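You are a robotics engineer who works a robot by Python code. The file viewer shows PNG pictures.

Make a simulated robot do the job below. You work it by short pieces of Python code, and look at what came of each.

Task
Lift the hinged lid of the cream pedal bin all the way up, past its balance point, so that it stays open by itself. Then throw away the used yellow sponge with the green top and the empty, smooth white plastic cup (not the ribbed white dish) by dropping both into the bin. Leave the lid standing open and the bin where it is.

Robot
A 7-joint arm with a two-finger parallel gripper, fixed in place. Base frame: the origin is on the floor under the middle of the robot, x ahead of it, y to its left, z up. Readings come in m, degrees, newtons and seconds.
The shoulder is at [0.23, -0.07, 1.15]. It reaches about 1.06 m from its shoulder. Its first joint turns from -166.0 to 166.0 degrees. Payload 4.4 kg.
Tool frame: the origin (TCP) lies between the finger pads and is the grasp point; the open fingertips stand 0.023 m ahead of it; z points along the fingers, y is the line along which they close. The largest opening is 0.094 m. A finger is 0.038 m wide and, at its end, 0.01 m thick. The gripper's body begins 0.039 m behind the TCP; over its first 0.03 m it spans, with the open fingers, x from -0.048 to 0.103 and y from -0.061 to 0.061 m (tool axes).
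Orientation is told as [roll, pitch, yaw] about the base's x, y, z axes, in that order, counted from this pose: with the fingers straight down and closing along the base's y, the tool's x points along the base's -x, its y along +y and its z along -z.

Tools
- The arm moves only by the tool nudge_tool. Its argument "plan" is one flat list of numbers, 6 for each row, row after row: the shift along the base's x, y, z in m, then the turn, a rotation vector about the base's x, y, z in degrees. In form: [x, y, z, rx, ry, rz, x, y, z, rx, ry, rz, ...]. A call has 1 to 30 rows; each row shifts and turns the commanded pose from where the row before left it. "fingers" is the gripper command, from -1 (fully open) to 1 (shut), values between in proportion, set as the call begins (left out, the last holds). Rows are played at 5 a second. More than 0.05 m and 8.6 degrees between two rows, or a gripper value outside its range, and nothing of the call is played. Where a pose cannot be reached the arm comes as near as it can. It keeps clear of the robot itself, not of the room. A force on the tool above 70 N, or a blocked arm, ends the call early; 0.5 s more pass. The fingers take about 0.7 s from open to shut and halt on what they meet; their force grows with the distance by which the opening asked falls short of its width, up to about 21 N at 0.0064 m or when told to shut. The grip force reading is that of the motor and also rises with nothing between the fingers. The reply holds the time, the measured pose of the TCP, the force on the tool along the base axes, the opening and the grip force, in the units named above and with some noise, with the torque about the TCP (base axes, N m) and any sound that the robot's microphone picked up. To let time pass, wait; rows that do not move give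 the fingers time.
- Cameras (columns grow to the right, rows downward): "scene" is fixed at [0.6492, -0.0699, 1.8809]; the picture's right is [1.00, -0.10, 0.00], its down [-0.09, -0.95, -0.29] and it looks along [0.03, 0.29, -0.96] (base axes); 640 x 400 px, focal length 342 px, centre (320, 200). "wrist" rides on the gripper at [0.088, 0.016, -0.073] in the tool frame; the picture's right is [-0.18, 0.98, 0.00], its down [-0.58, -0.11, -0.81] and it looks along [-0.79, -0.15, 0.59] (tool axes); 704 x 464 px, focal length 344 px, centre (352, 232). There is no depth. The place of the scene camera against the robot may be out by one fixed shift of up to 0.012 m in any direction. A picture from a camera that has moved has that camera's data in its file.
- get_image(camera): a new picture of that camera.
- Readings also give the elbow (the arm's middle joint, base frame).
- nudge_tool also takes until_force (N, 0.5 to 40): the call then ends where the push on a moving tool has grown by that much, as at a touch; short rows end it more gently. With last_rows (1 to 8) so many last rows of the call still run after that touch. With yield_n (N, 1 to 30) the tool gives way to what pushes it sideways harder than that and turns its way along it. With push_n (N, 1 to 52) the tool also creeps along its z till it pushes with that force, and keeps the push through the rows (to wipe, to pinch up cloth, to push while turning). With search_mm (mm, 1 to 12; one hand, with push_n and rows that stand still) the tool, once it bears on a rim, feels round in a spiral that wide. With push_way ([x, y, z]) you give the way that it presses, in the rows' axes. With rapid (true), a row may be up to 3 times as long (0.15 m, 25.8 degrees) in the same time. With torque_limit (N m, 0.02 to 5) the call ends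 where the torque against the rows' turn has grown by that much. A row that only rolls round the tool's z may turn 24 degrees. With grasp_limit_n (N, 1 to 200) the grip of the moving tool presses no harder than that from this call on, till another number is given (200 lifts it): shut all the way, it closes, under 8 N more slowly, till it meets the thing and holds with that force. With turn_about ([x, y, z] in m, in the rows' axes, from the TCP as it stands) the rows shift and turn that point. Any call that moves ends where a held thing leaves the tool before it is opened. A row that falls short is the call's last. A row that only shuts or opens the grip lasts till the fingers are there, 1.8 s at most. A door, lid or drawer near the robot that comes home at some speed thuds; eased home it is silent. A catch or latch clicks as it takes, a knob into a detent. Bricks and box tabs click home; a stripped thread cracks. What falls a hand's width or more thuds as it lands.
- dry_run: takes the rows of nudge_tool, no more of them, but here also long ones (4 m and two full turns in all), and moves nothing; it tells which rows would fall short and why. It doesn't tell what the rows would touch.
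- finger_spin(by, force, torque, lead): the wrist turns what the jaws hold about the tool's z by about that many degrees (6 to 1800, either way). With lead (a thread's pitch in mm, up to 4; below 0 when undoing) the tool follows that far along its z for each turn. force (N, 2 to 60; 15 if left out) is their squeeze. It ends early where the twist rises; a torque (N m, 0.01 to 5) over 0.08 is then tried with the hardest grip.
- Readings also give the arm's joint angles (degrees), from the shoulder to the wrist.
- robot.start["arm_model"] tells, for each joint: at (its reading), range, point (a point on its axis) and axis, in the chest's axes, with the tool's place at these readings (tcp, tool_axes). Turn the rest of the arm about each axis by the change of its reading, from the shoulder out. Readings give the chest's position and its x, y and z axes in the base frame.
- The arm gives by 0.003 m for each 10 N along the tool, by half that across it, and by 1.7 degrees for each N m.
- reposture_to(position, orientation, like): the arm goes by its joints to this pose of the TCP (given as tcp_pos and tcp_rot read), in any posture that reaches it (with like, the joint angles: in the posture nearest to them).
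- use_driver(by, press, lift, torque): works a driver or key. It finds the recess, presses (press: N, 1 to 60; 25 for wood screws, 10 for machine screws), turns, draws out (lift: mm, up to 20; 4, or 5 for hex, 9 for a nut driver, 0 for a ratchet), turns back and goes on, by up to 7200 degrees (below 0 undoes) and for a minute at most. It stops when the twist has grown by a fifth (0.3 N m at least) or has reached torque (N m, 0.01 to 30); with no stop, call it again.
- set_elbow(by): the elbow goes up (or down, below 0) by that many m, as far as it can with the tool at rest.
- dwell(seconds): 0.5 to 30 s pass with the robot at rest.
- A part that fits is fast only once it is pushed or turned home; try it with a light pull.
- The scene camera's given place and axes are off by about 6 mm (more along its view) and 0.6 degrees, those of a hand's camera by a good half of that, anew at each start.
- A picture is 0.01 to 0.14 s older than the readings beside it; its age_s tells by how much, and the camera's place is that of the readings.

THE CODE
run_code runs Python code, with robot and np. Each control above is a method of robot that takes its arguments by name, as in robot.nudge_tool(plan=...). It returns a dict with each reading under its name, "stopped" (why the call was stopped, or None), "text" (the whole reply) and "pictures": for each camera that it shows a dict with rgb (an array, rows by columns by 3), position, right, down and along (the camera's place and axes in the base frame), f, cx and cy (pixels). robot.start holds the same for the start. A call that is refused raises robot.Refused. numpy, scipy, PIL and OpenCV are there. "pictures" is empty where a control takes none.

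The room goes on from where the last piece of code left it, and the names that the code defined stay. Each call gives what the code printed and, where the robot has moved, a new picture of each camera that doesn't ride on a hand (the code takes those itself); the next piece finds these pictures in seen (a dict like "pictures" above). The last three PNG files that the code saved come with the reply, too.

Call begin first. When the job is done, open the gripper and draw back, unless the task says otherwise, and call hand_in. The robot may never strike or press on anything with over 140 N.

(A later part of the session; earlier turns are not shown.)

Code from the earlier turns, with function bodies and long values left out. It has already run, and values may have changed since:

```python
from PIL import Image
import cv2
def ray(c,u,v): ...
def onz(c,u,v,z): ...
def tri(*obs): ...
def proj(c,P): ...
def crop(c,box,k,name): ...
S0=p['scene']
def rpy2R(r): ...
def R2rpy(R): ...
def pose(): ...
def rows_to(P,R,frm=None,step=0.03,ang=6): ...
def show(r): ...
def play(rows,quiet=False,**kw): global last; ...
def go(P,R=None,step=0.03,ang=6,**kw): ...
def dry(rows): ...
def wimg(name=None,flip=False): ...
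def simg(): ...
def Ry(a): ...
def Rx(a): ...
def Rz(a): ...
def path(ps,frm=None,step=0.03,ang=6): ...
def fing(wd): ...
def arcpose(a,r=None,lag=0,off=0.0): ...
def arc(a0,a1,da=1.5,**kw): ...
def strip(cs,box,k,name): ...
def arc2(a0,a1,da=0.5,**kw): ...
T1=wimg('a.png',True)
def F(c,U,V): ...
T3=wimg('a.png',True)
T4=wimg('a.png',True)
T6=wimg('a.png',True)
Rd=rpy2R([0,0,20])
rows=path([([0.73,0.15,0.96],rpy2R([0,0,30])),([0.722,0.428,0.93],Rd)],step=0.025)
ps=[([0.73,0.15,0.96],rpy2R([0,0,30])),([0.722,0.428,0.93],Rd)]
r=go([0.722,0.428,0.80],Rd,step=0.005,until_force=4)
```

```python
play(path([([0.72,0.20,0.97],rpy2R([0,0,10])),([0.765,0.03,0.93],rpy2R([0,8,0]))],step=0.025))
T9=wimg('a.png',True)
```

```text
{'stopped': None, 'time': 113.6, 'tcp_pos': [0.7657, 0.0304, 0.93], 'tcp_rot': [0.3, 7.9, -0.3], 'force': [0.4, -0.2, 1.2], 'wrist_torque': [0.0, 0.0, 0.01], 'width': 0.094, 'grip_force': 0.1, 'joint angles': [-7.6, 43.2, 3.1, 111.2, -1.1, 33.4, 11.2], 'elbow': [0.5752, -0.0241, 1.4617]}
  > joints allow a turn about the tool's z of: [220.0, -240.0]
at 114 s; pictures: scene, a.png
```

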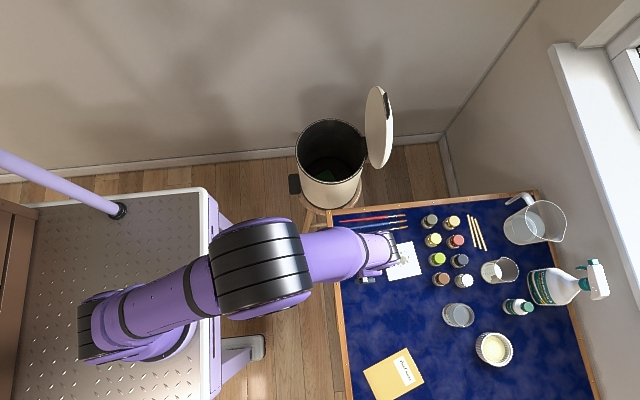

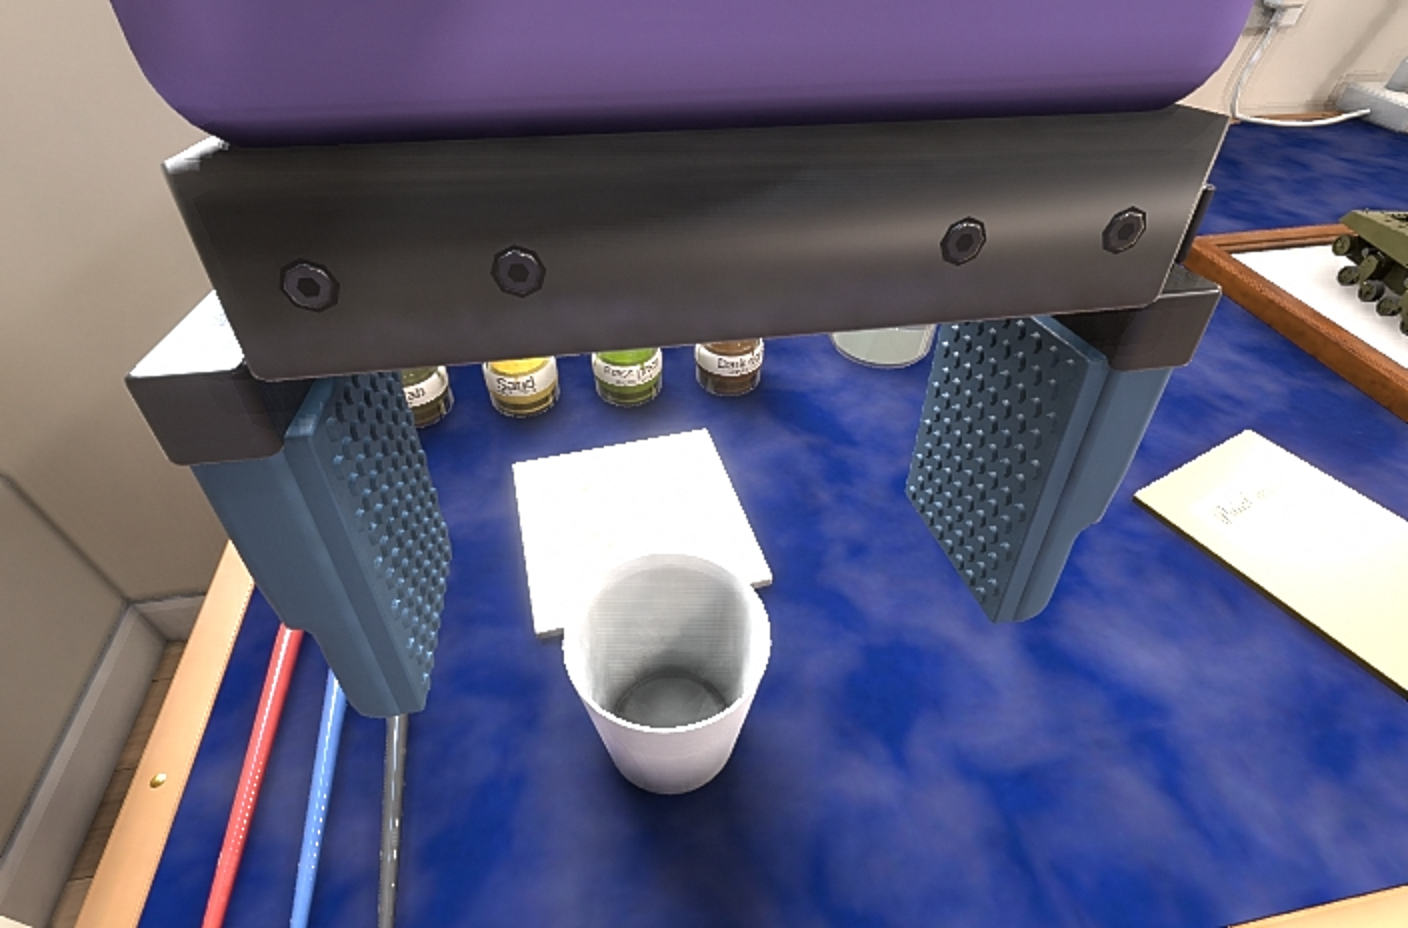

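```python
from scipy.optimize import least_squares
obs=[F(T9,563,648),F(T9,770,632),F(T9,668,733),F(T9,665,552),F(T9,600,713),F(T9,742,703),
     F(T1,465,548),F(T1,602,528),F(T1,532,598),F(T1,545,485),
     F(T6,160,625),F(T6,214,660),F(T6,25,798),F(T6,150,756),F(T6,60,652),
     F(T3,42,402),F(T3,110,343),F(T4,30,418),F(T4,68,440)]
def res(x): return [np.linalg.norm(onz(*o,x[2])[:2]-x[:2])-x[3] for o in obs]
s=least_squares(res,[0.815,0.03,0.82,0.033]);print(s.x,np.round(s.fun,4))
print('base',onz(*F(T9,670,794),0.751),onz(*F(T1,552,640),0.751),onz(*F(T6,155,873),0.751))
```

```text
[0.81   0.0298 0.8218 0.0333] [-0.     -0.0003  0.0007 -0.0014  0.0005  0.0004 -0.0018  0.0015 -0.0001
 -0.0007  0.0009  0.001  -0.0018  0.0017  0.0023 -0.0019  0.0008 -0.0006
 -0.001 ]
base [0.7857 0.0336 0.751 ] [0.7881 0.0292 0.751 ] [0.7957 0.0131 0.751 ]
at 114 s; pictures: none, as the robot has not moved
```

```python
Rc=rpy2R([0,0,0]); C=np.array([0.810,0.030,0.808])
go(C+[0,0,0.065],Rc,step=0.015,quiet=True)
go(C,Rc,step=0.005,until_force=3)
Ta=wimg('a.png',True)
```

```text
{'stopped': None, 'time': 118.0, 'tcp_pos': [0.8089, 0.0304, 0.8073], 'tcp_rot': [-0.3, 0.3, -0.3], 'force': [-0.2, -0.2, -0.2], 'wrist_torque': [0.01, 0.0, 0.0], 'width': 0.094, 'grip_force': 0.2, 'joint angles': [-9.5, 57.6, 0.5, 103.8, -2.4, 18.8, 12.4], 'elbow': [0.642, -0.0011, 1.3616]}
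  > joints allow a turn about the tool's z of: [220.0, -240.0]
at 118 s; pictures: scene, a.png
```

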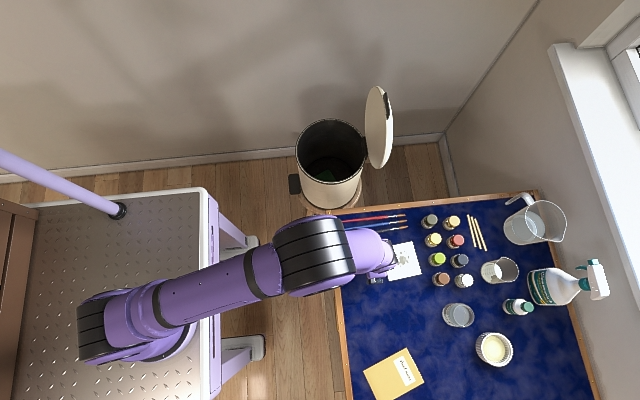

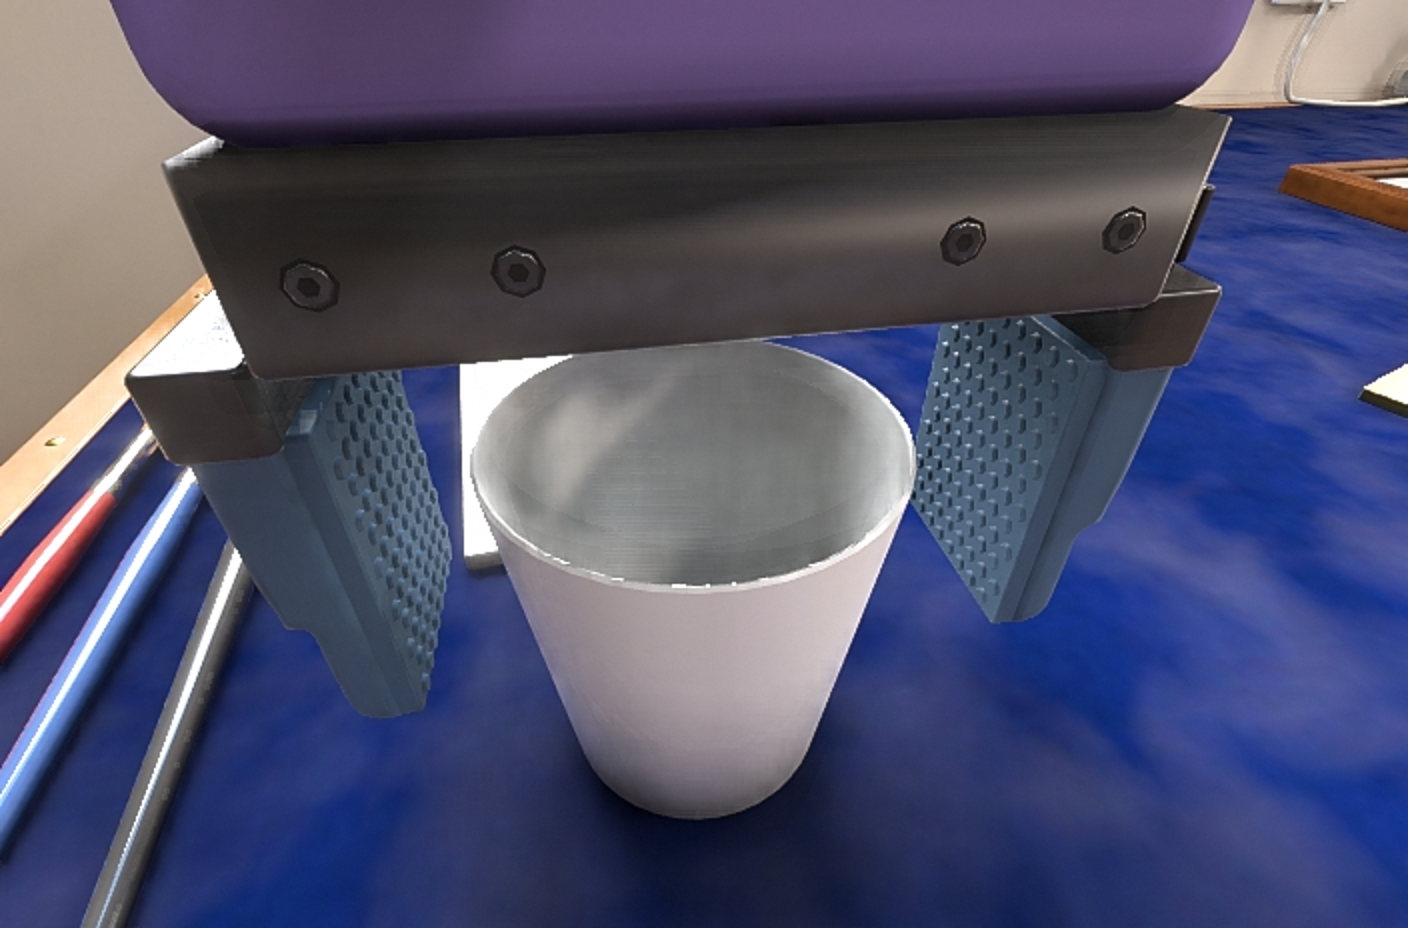

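```python
play([[0]*6]*7,fingers=1,grasp_limit_n=5)
go(C+[0,0,0.03],Rc,step=0.006,quiet=True)
go(C+[0,0,0.15],Rc,step=0.02)
Tb=wimg('a.png',True)
```

```text
{'stopped': None, 'time': 121.8, 'tcp_pos': [0.8088, 0.0307, 0.8076], 'tcp_rot': [-0.1, 0.0, -0.3], 'force': [0.4, -0.7, 0.5], 'wrist_torque': [0.01, -0.02, 0.02], 'width': 0.0633, 'grip_force': 3.3, 'joint angles': [-9.3, 57.5, 0.8, 104.1, -2.4, 18.2, 12.2], 'elbow': [0.6372, -0.0029, 1.3627]}
  > mean force: [-0.03, -0.06, 0.09]
  > joints allow a turn about the tool's z of: [220.0, -240.0]
{'stopped': None, 'time': 125.1, 'tcp_pos': [0.8112, 0.032, 0.9572], 'tcp_rot': [-0.1, -0.1, -0.3], 'force': [-0.6, 0.4, 0.2], 'wrist_torque': [-0.03, -0.01, 0.01], 'width': 0.0633, 'grip_force': 3.5, 'joint angles': [-8.9, 41.6, 1.3, 107.8, -1.9, 30.5, 11.8], 'elbow': [0.5712, -0.0157, 1.4727]}
  > joints allow a turn about the tool's z of: [210.0, -230.0]
at 125 s; pictures: scene, a.png
```

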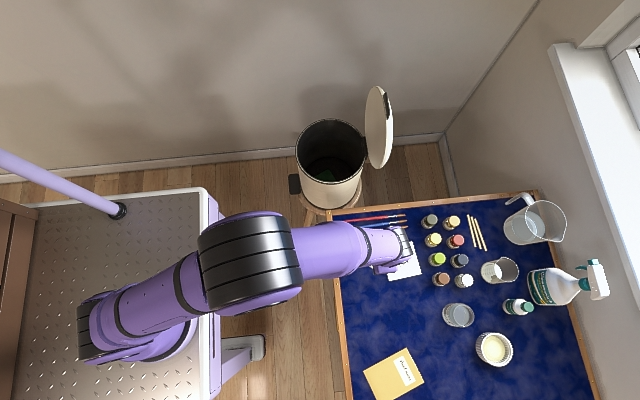

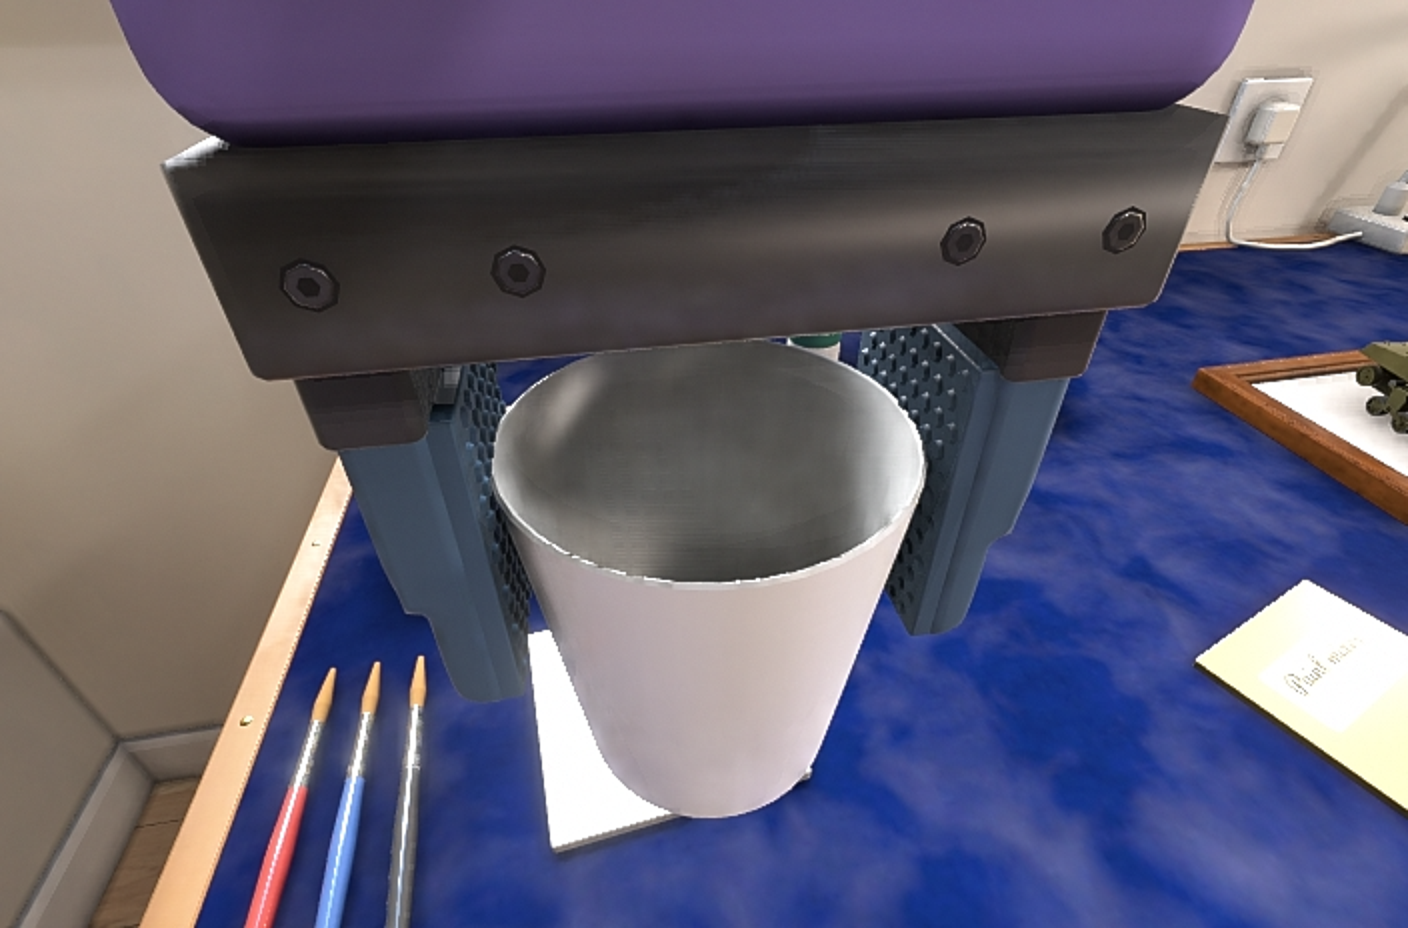

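```python
r=play(path([([0.73,0.18,0.96],rpy2R([0,0,10])),([0.725,0.428,0.94],Rd)],step=0.02))
if not r['stopped'] and r['width']>0.055:
    go([0.725,0.428,0.87],Rd,step=0.012,quiet=True)
    go([0.725,0.428,0.80],Rd,step=0.005,until_force=4)
Tc=wimg('a.png',True)
```

```text
{'stopped': None, 'time': 129.9, 'tcp_pos': [0.7243, 0.4277, 0.9401], 'tcp_rot': [0.0, -0.1, 20.2], 'force': [-0.2, 0.4, -0.2], 'wrist_torque': [-0.01, -0.02, -0.03], 'width': 0.0633, 'grip_force': 3.7, 'joint angles': [-42.3, 52.4, 4.7, 86.3, -5.6, 41.3, 29.1], 'elbow': [0.5175, 0.199, 1.3999]}
  > joints allow a turn about the tool's z of: [190.0, -240.0]
{'stopped': None, 'time': 134.8, 'tcp_pos': [0.725, 0.4272, 0.7991], 'tcp_rot': [0.3, 0.5, 19.6], 'force': [-0.4, 0.3, -0.8], 'wrist_torque': [0.01, -0.03, 0.0], 'width': 0.0633, 'grip_force': 2.4, 'joint angles': [-42.6, 65.9, 3.9, 81.5, -5.7, 33.0, 29.3], 'elbow': [0.5535, 0.2301, 1.3021]}
  > joints allow a turn about the tool's z of: [190.0, -240.0]
at 135 s; pictures: scene, a.png
```

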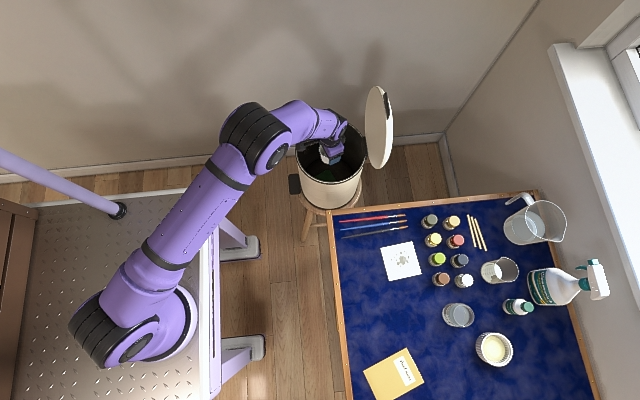

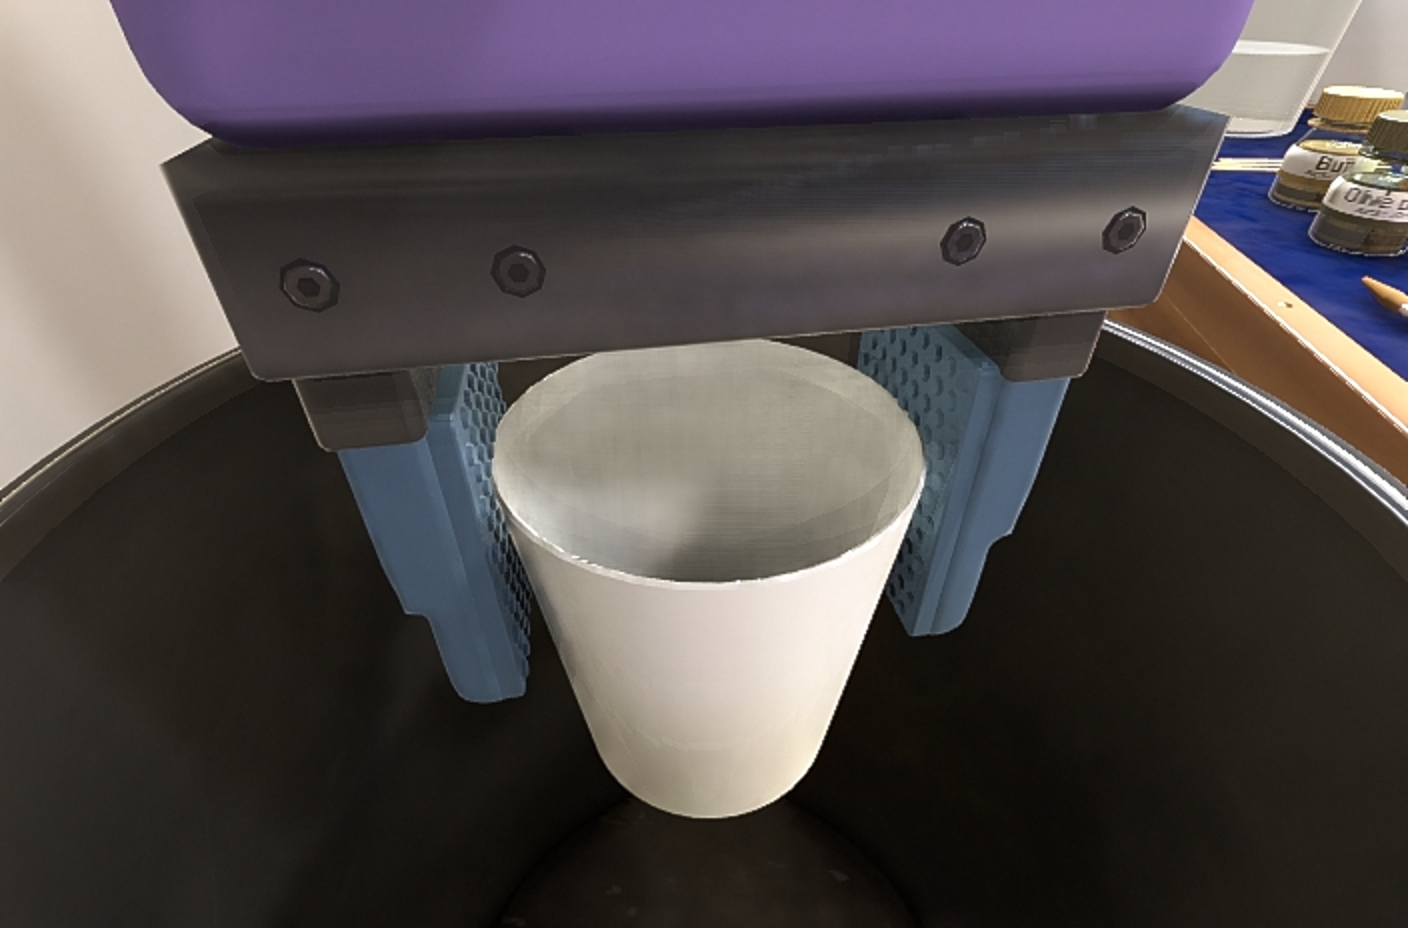

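```python
play([[0]*6]*6,fingers=-1)
go([0.715,0.425,0.95],Rd,step=0.02,quiet=True)
go([0.66,0.425,0.98],rpy2R([0,25,5]),step=0.02)
Td=wimg('a.png',True)
```

```text
{'stopped': None, 'time': 136.4, 'tcp_pos': [0.7247, 0.4268, 0.7988], 'tcp_rot': [0.3, 0.5, 19.6], 'force': [0.2, -0.2, -0.3], 'wrist_torque': [0.0, 0.01, 0.02], 'width': 0.0938, 'grip_force': 0.0, 'joint angles': [-42.6, 65.9, 3.9, 81.5, -5.7, 33.0, 29.3], 'elbow': [0.5535, 0.2301, 1.3021]}
  > mean force: [0.06, -0.04, -0.09]
  > joints allow a turn about the tool's z of: [190.0, -240.0]
  > heard: thud
{'stopped': None, 'time': 139.8, 'tcp_pos': [0.6599, 0.4262, 0.9806], 'tcp_rot': [-0.3, 25.0, 5.0], 'force': [-0.4, 0.1, 0.1], 'wrist_torque': [0.01, 0.02, 0.02], 'width': 0.0938, 'grip_force': 0.0, 'joint angles': [-38.5, 52.0, 10.4, 84.0, 8.7, 63.9, 36.0], 'elbow': [0.5348, 0.1795, 1.4035]}
  > joints allow a turn about the tool's z of: [160.0, -250.0]
at 140 s; pictures: scene, a.png
```

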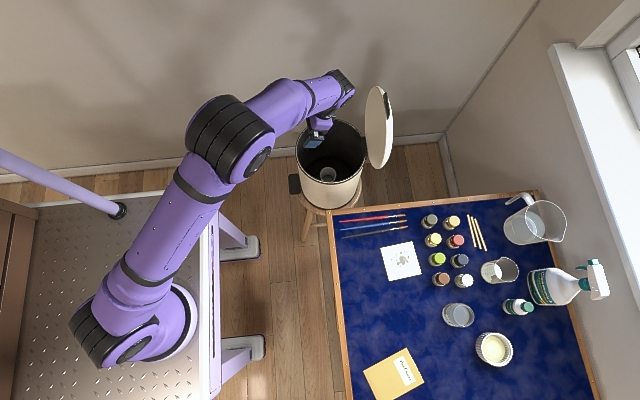

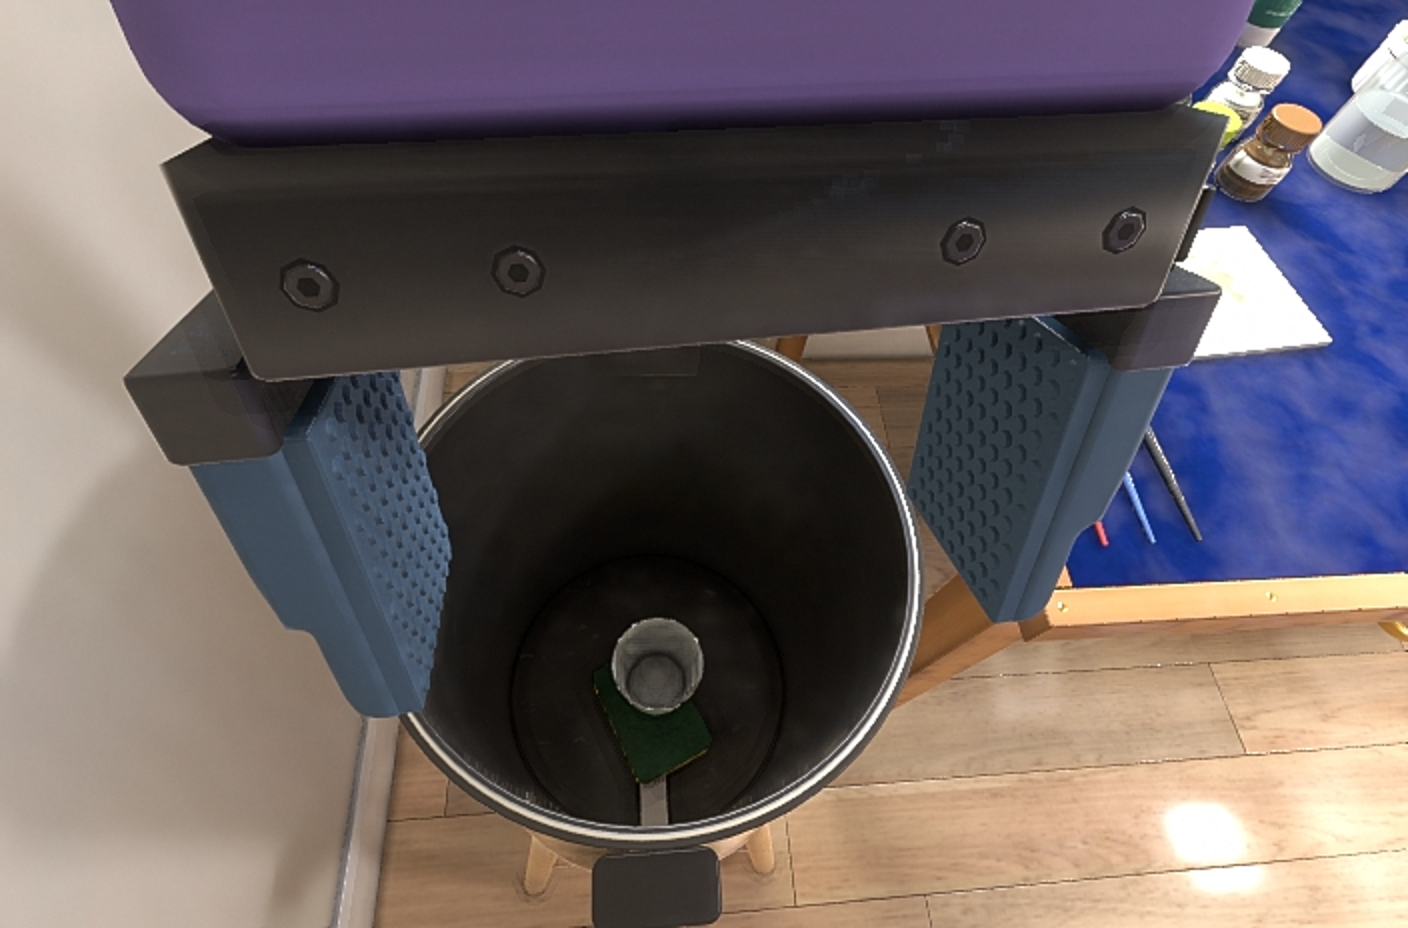

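```python
play(path([([0.55,0.42,1.10],rpy2R([0,10,0])),([0.4213,0.4052,1.2838],rpy2R([0,0,0]))],step=0.025))
robot.dwell(seconds=8)
S1=simg(); We2=wimg('b.png',True)
strip([S0,S1],(270,70,630,400),2,'a.png')
d=np.abs(cv2.GaussianBlur(S0['rgb'],(3,3),0).astype(int)-cv2.GaussianBlur(S1['rgb'],(3,3),0).astype(int)).max(2)
Image.fromarray(np.clip(d*4,0,255).astype('uint8')).resize((1280,800)).save('c.png')
```

```text
{'stopped': None, 'time': 143.6, 'tcp_pos': [0.4221, 0.4059, 1.2836], 'tcp_rot': [0.2, 0.0, 0.0], 'force': [0.5, 0.8, 0.0], 'wrist_torque': [0.0, 0.01, 0.0], 'width': 0.0938, 'grip_force': 0.0, 'joint angles': [-60.4, 9.8, 8.7, 106.0, -1.5, 64.2, 69.6], 'elbow': [0.2843, 0.0372, 1.6003]}
  > joints allow a turn about the tool's z of: [100.0, -250.0]
at 152 s; pictures: scene, b.png, a.png, c.png
```

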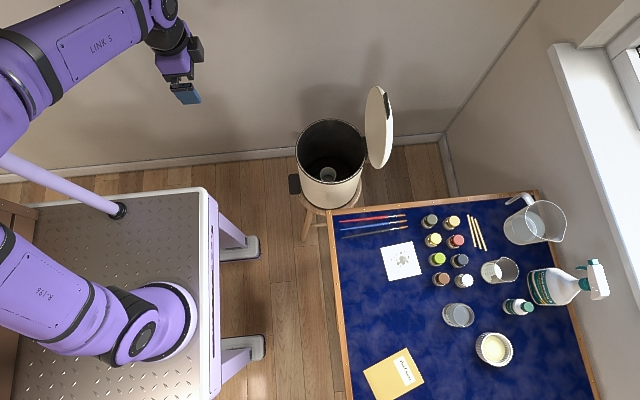

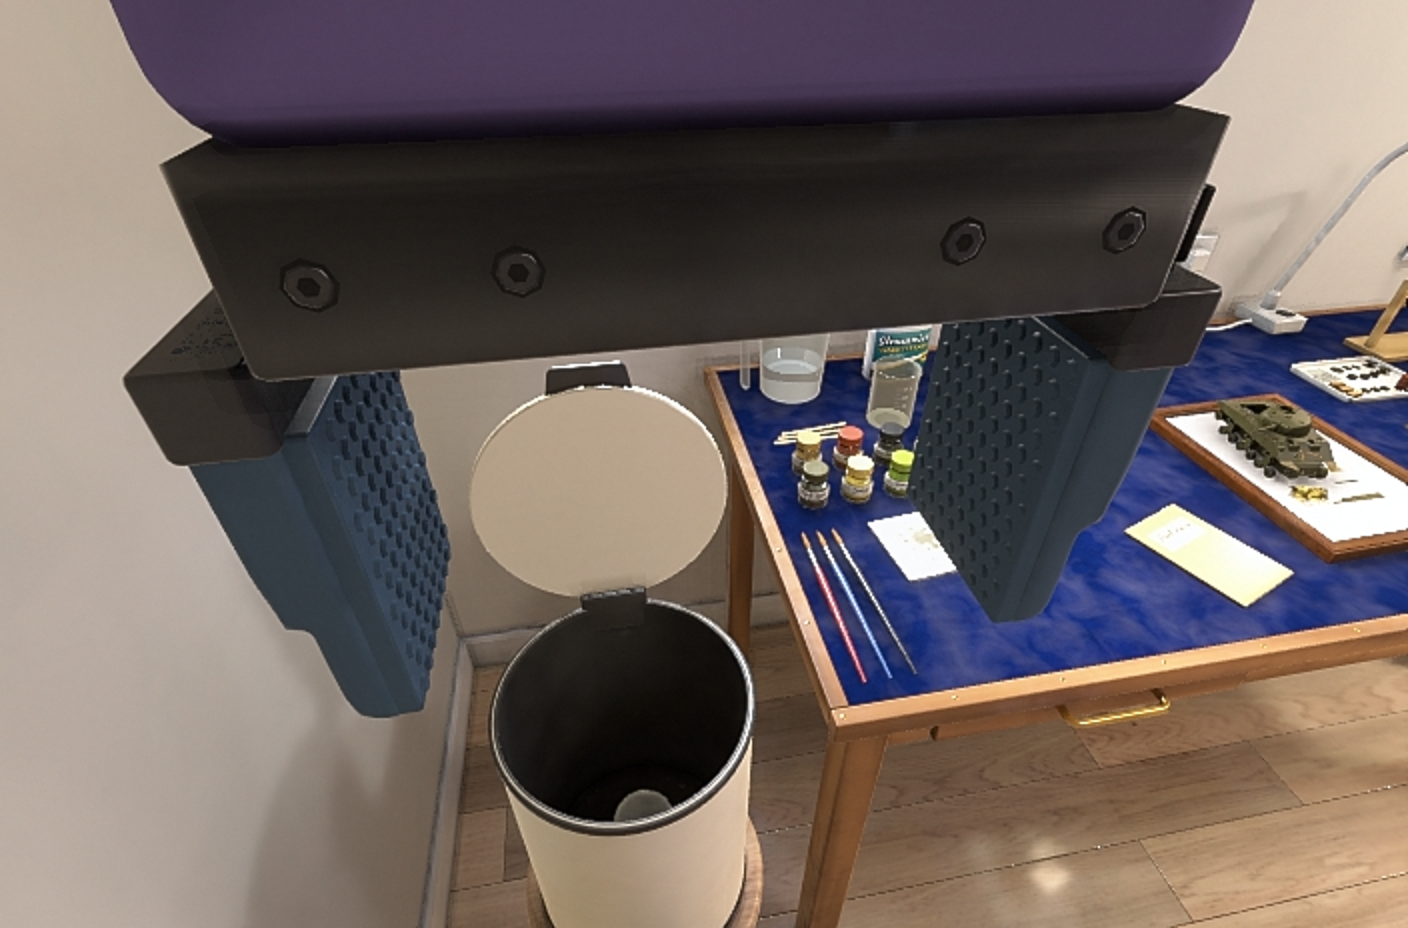

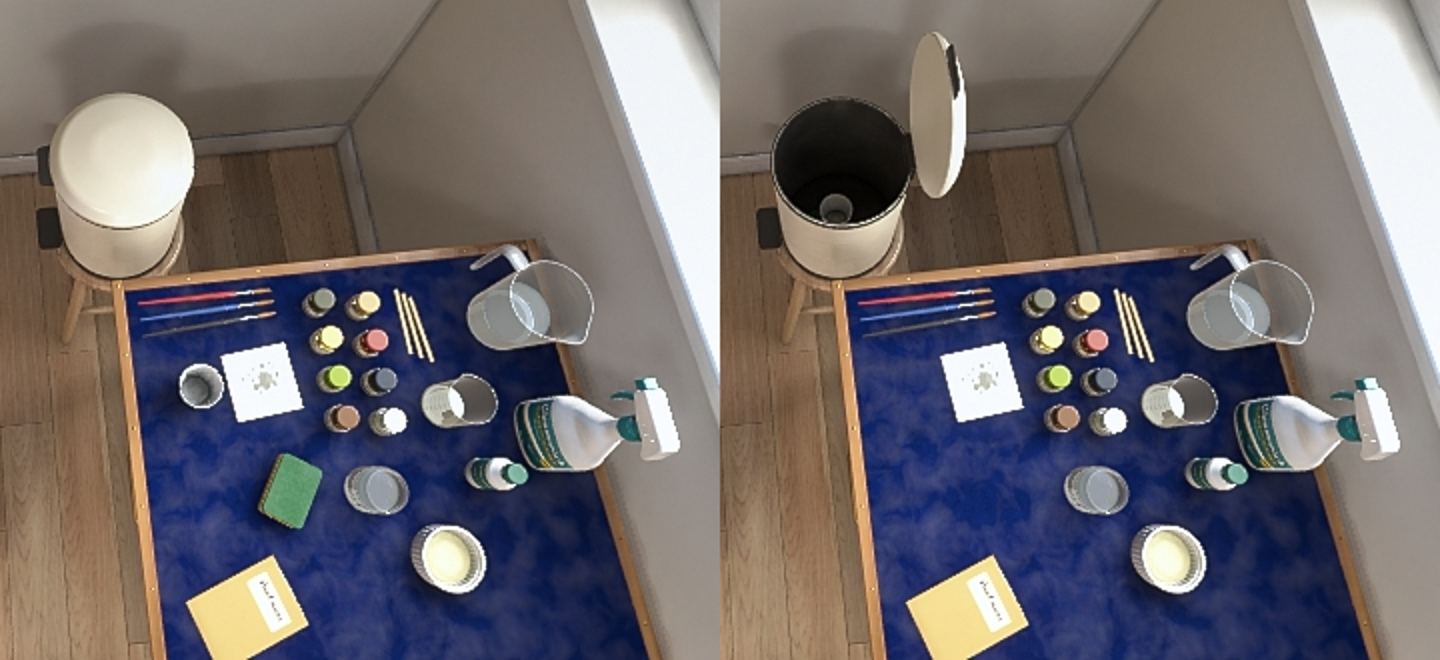

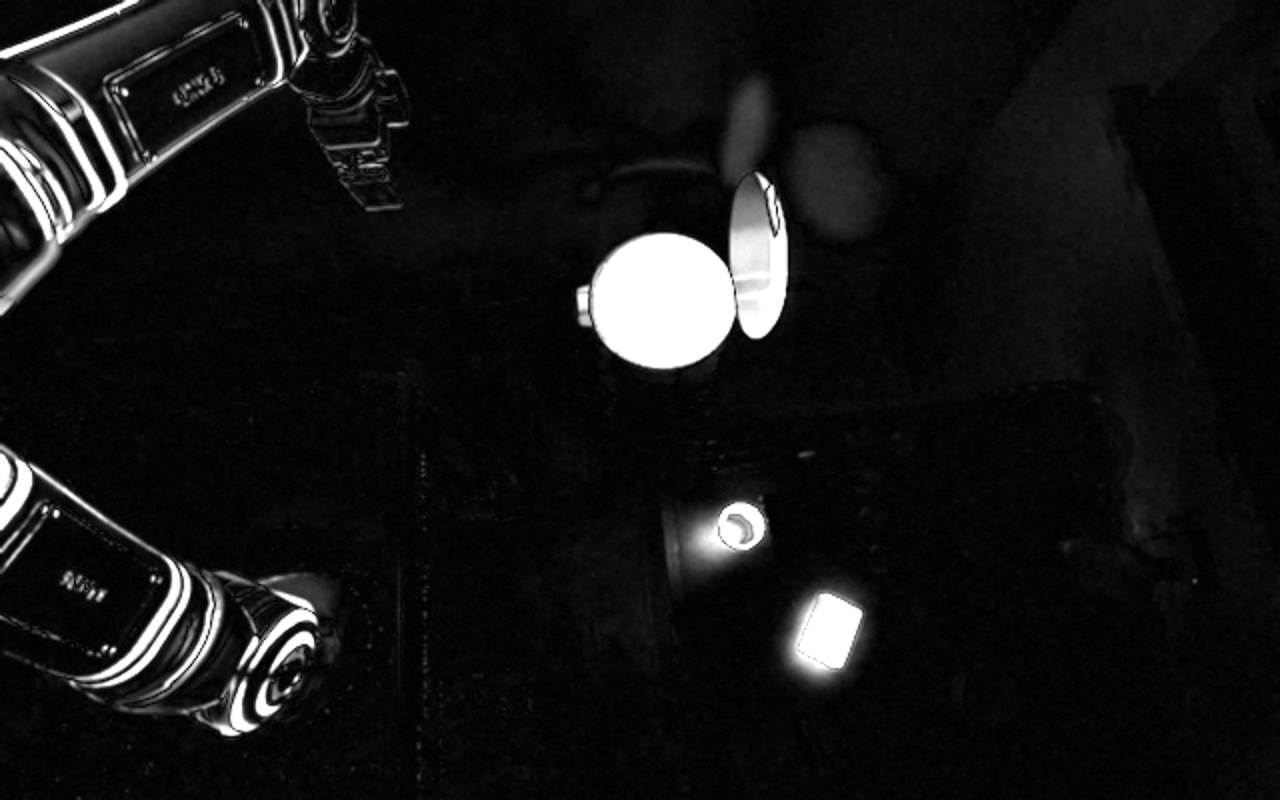

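Request:
hand_in()

```text
Handed in.
```

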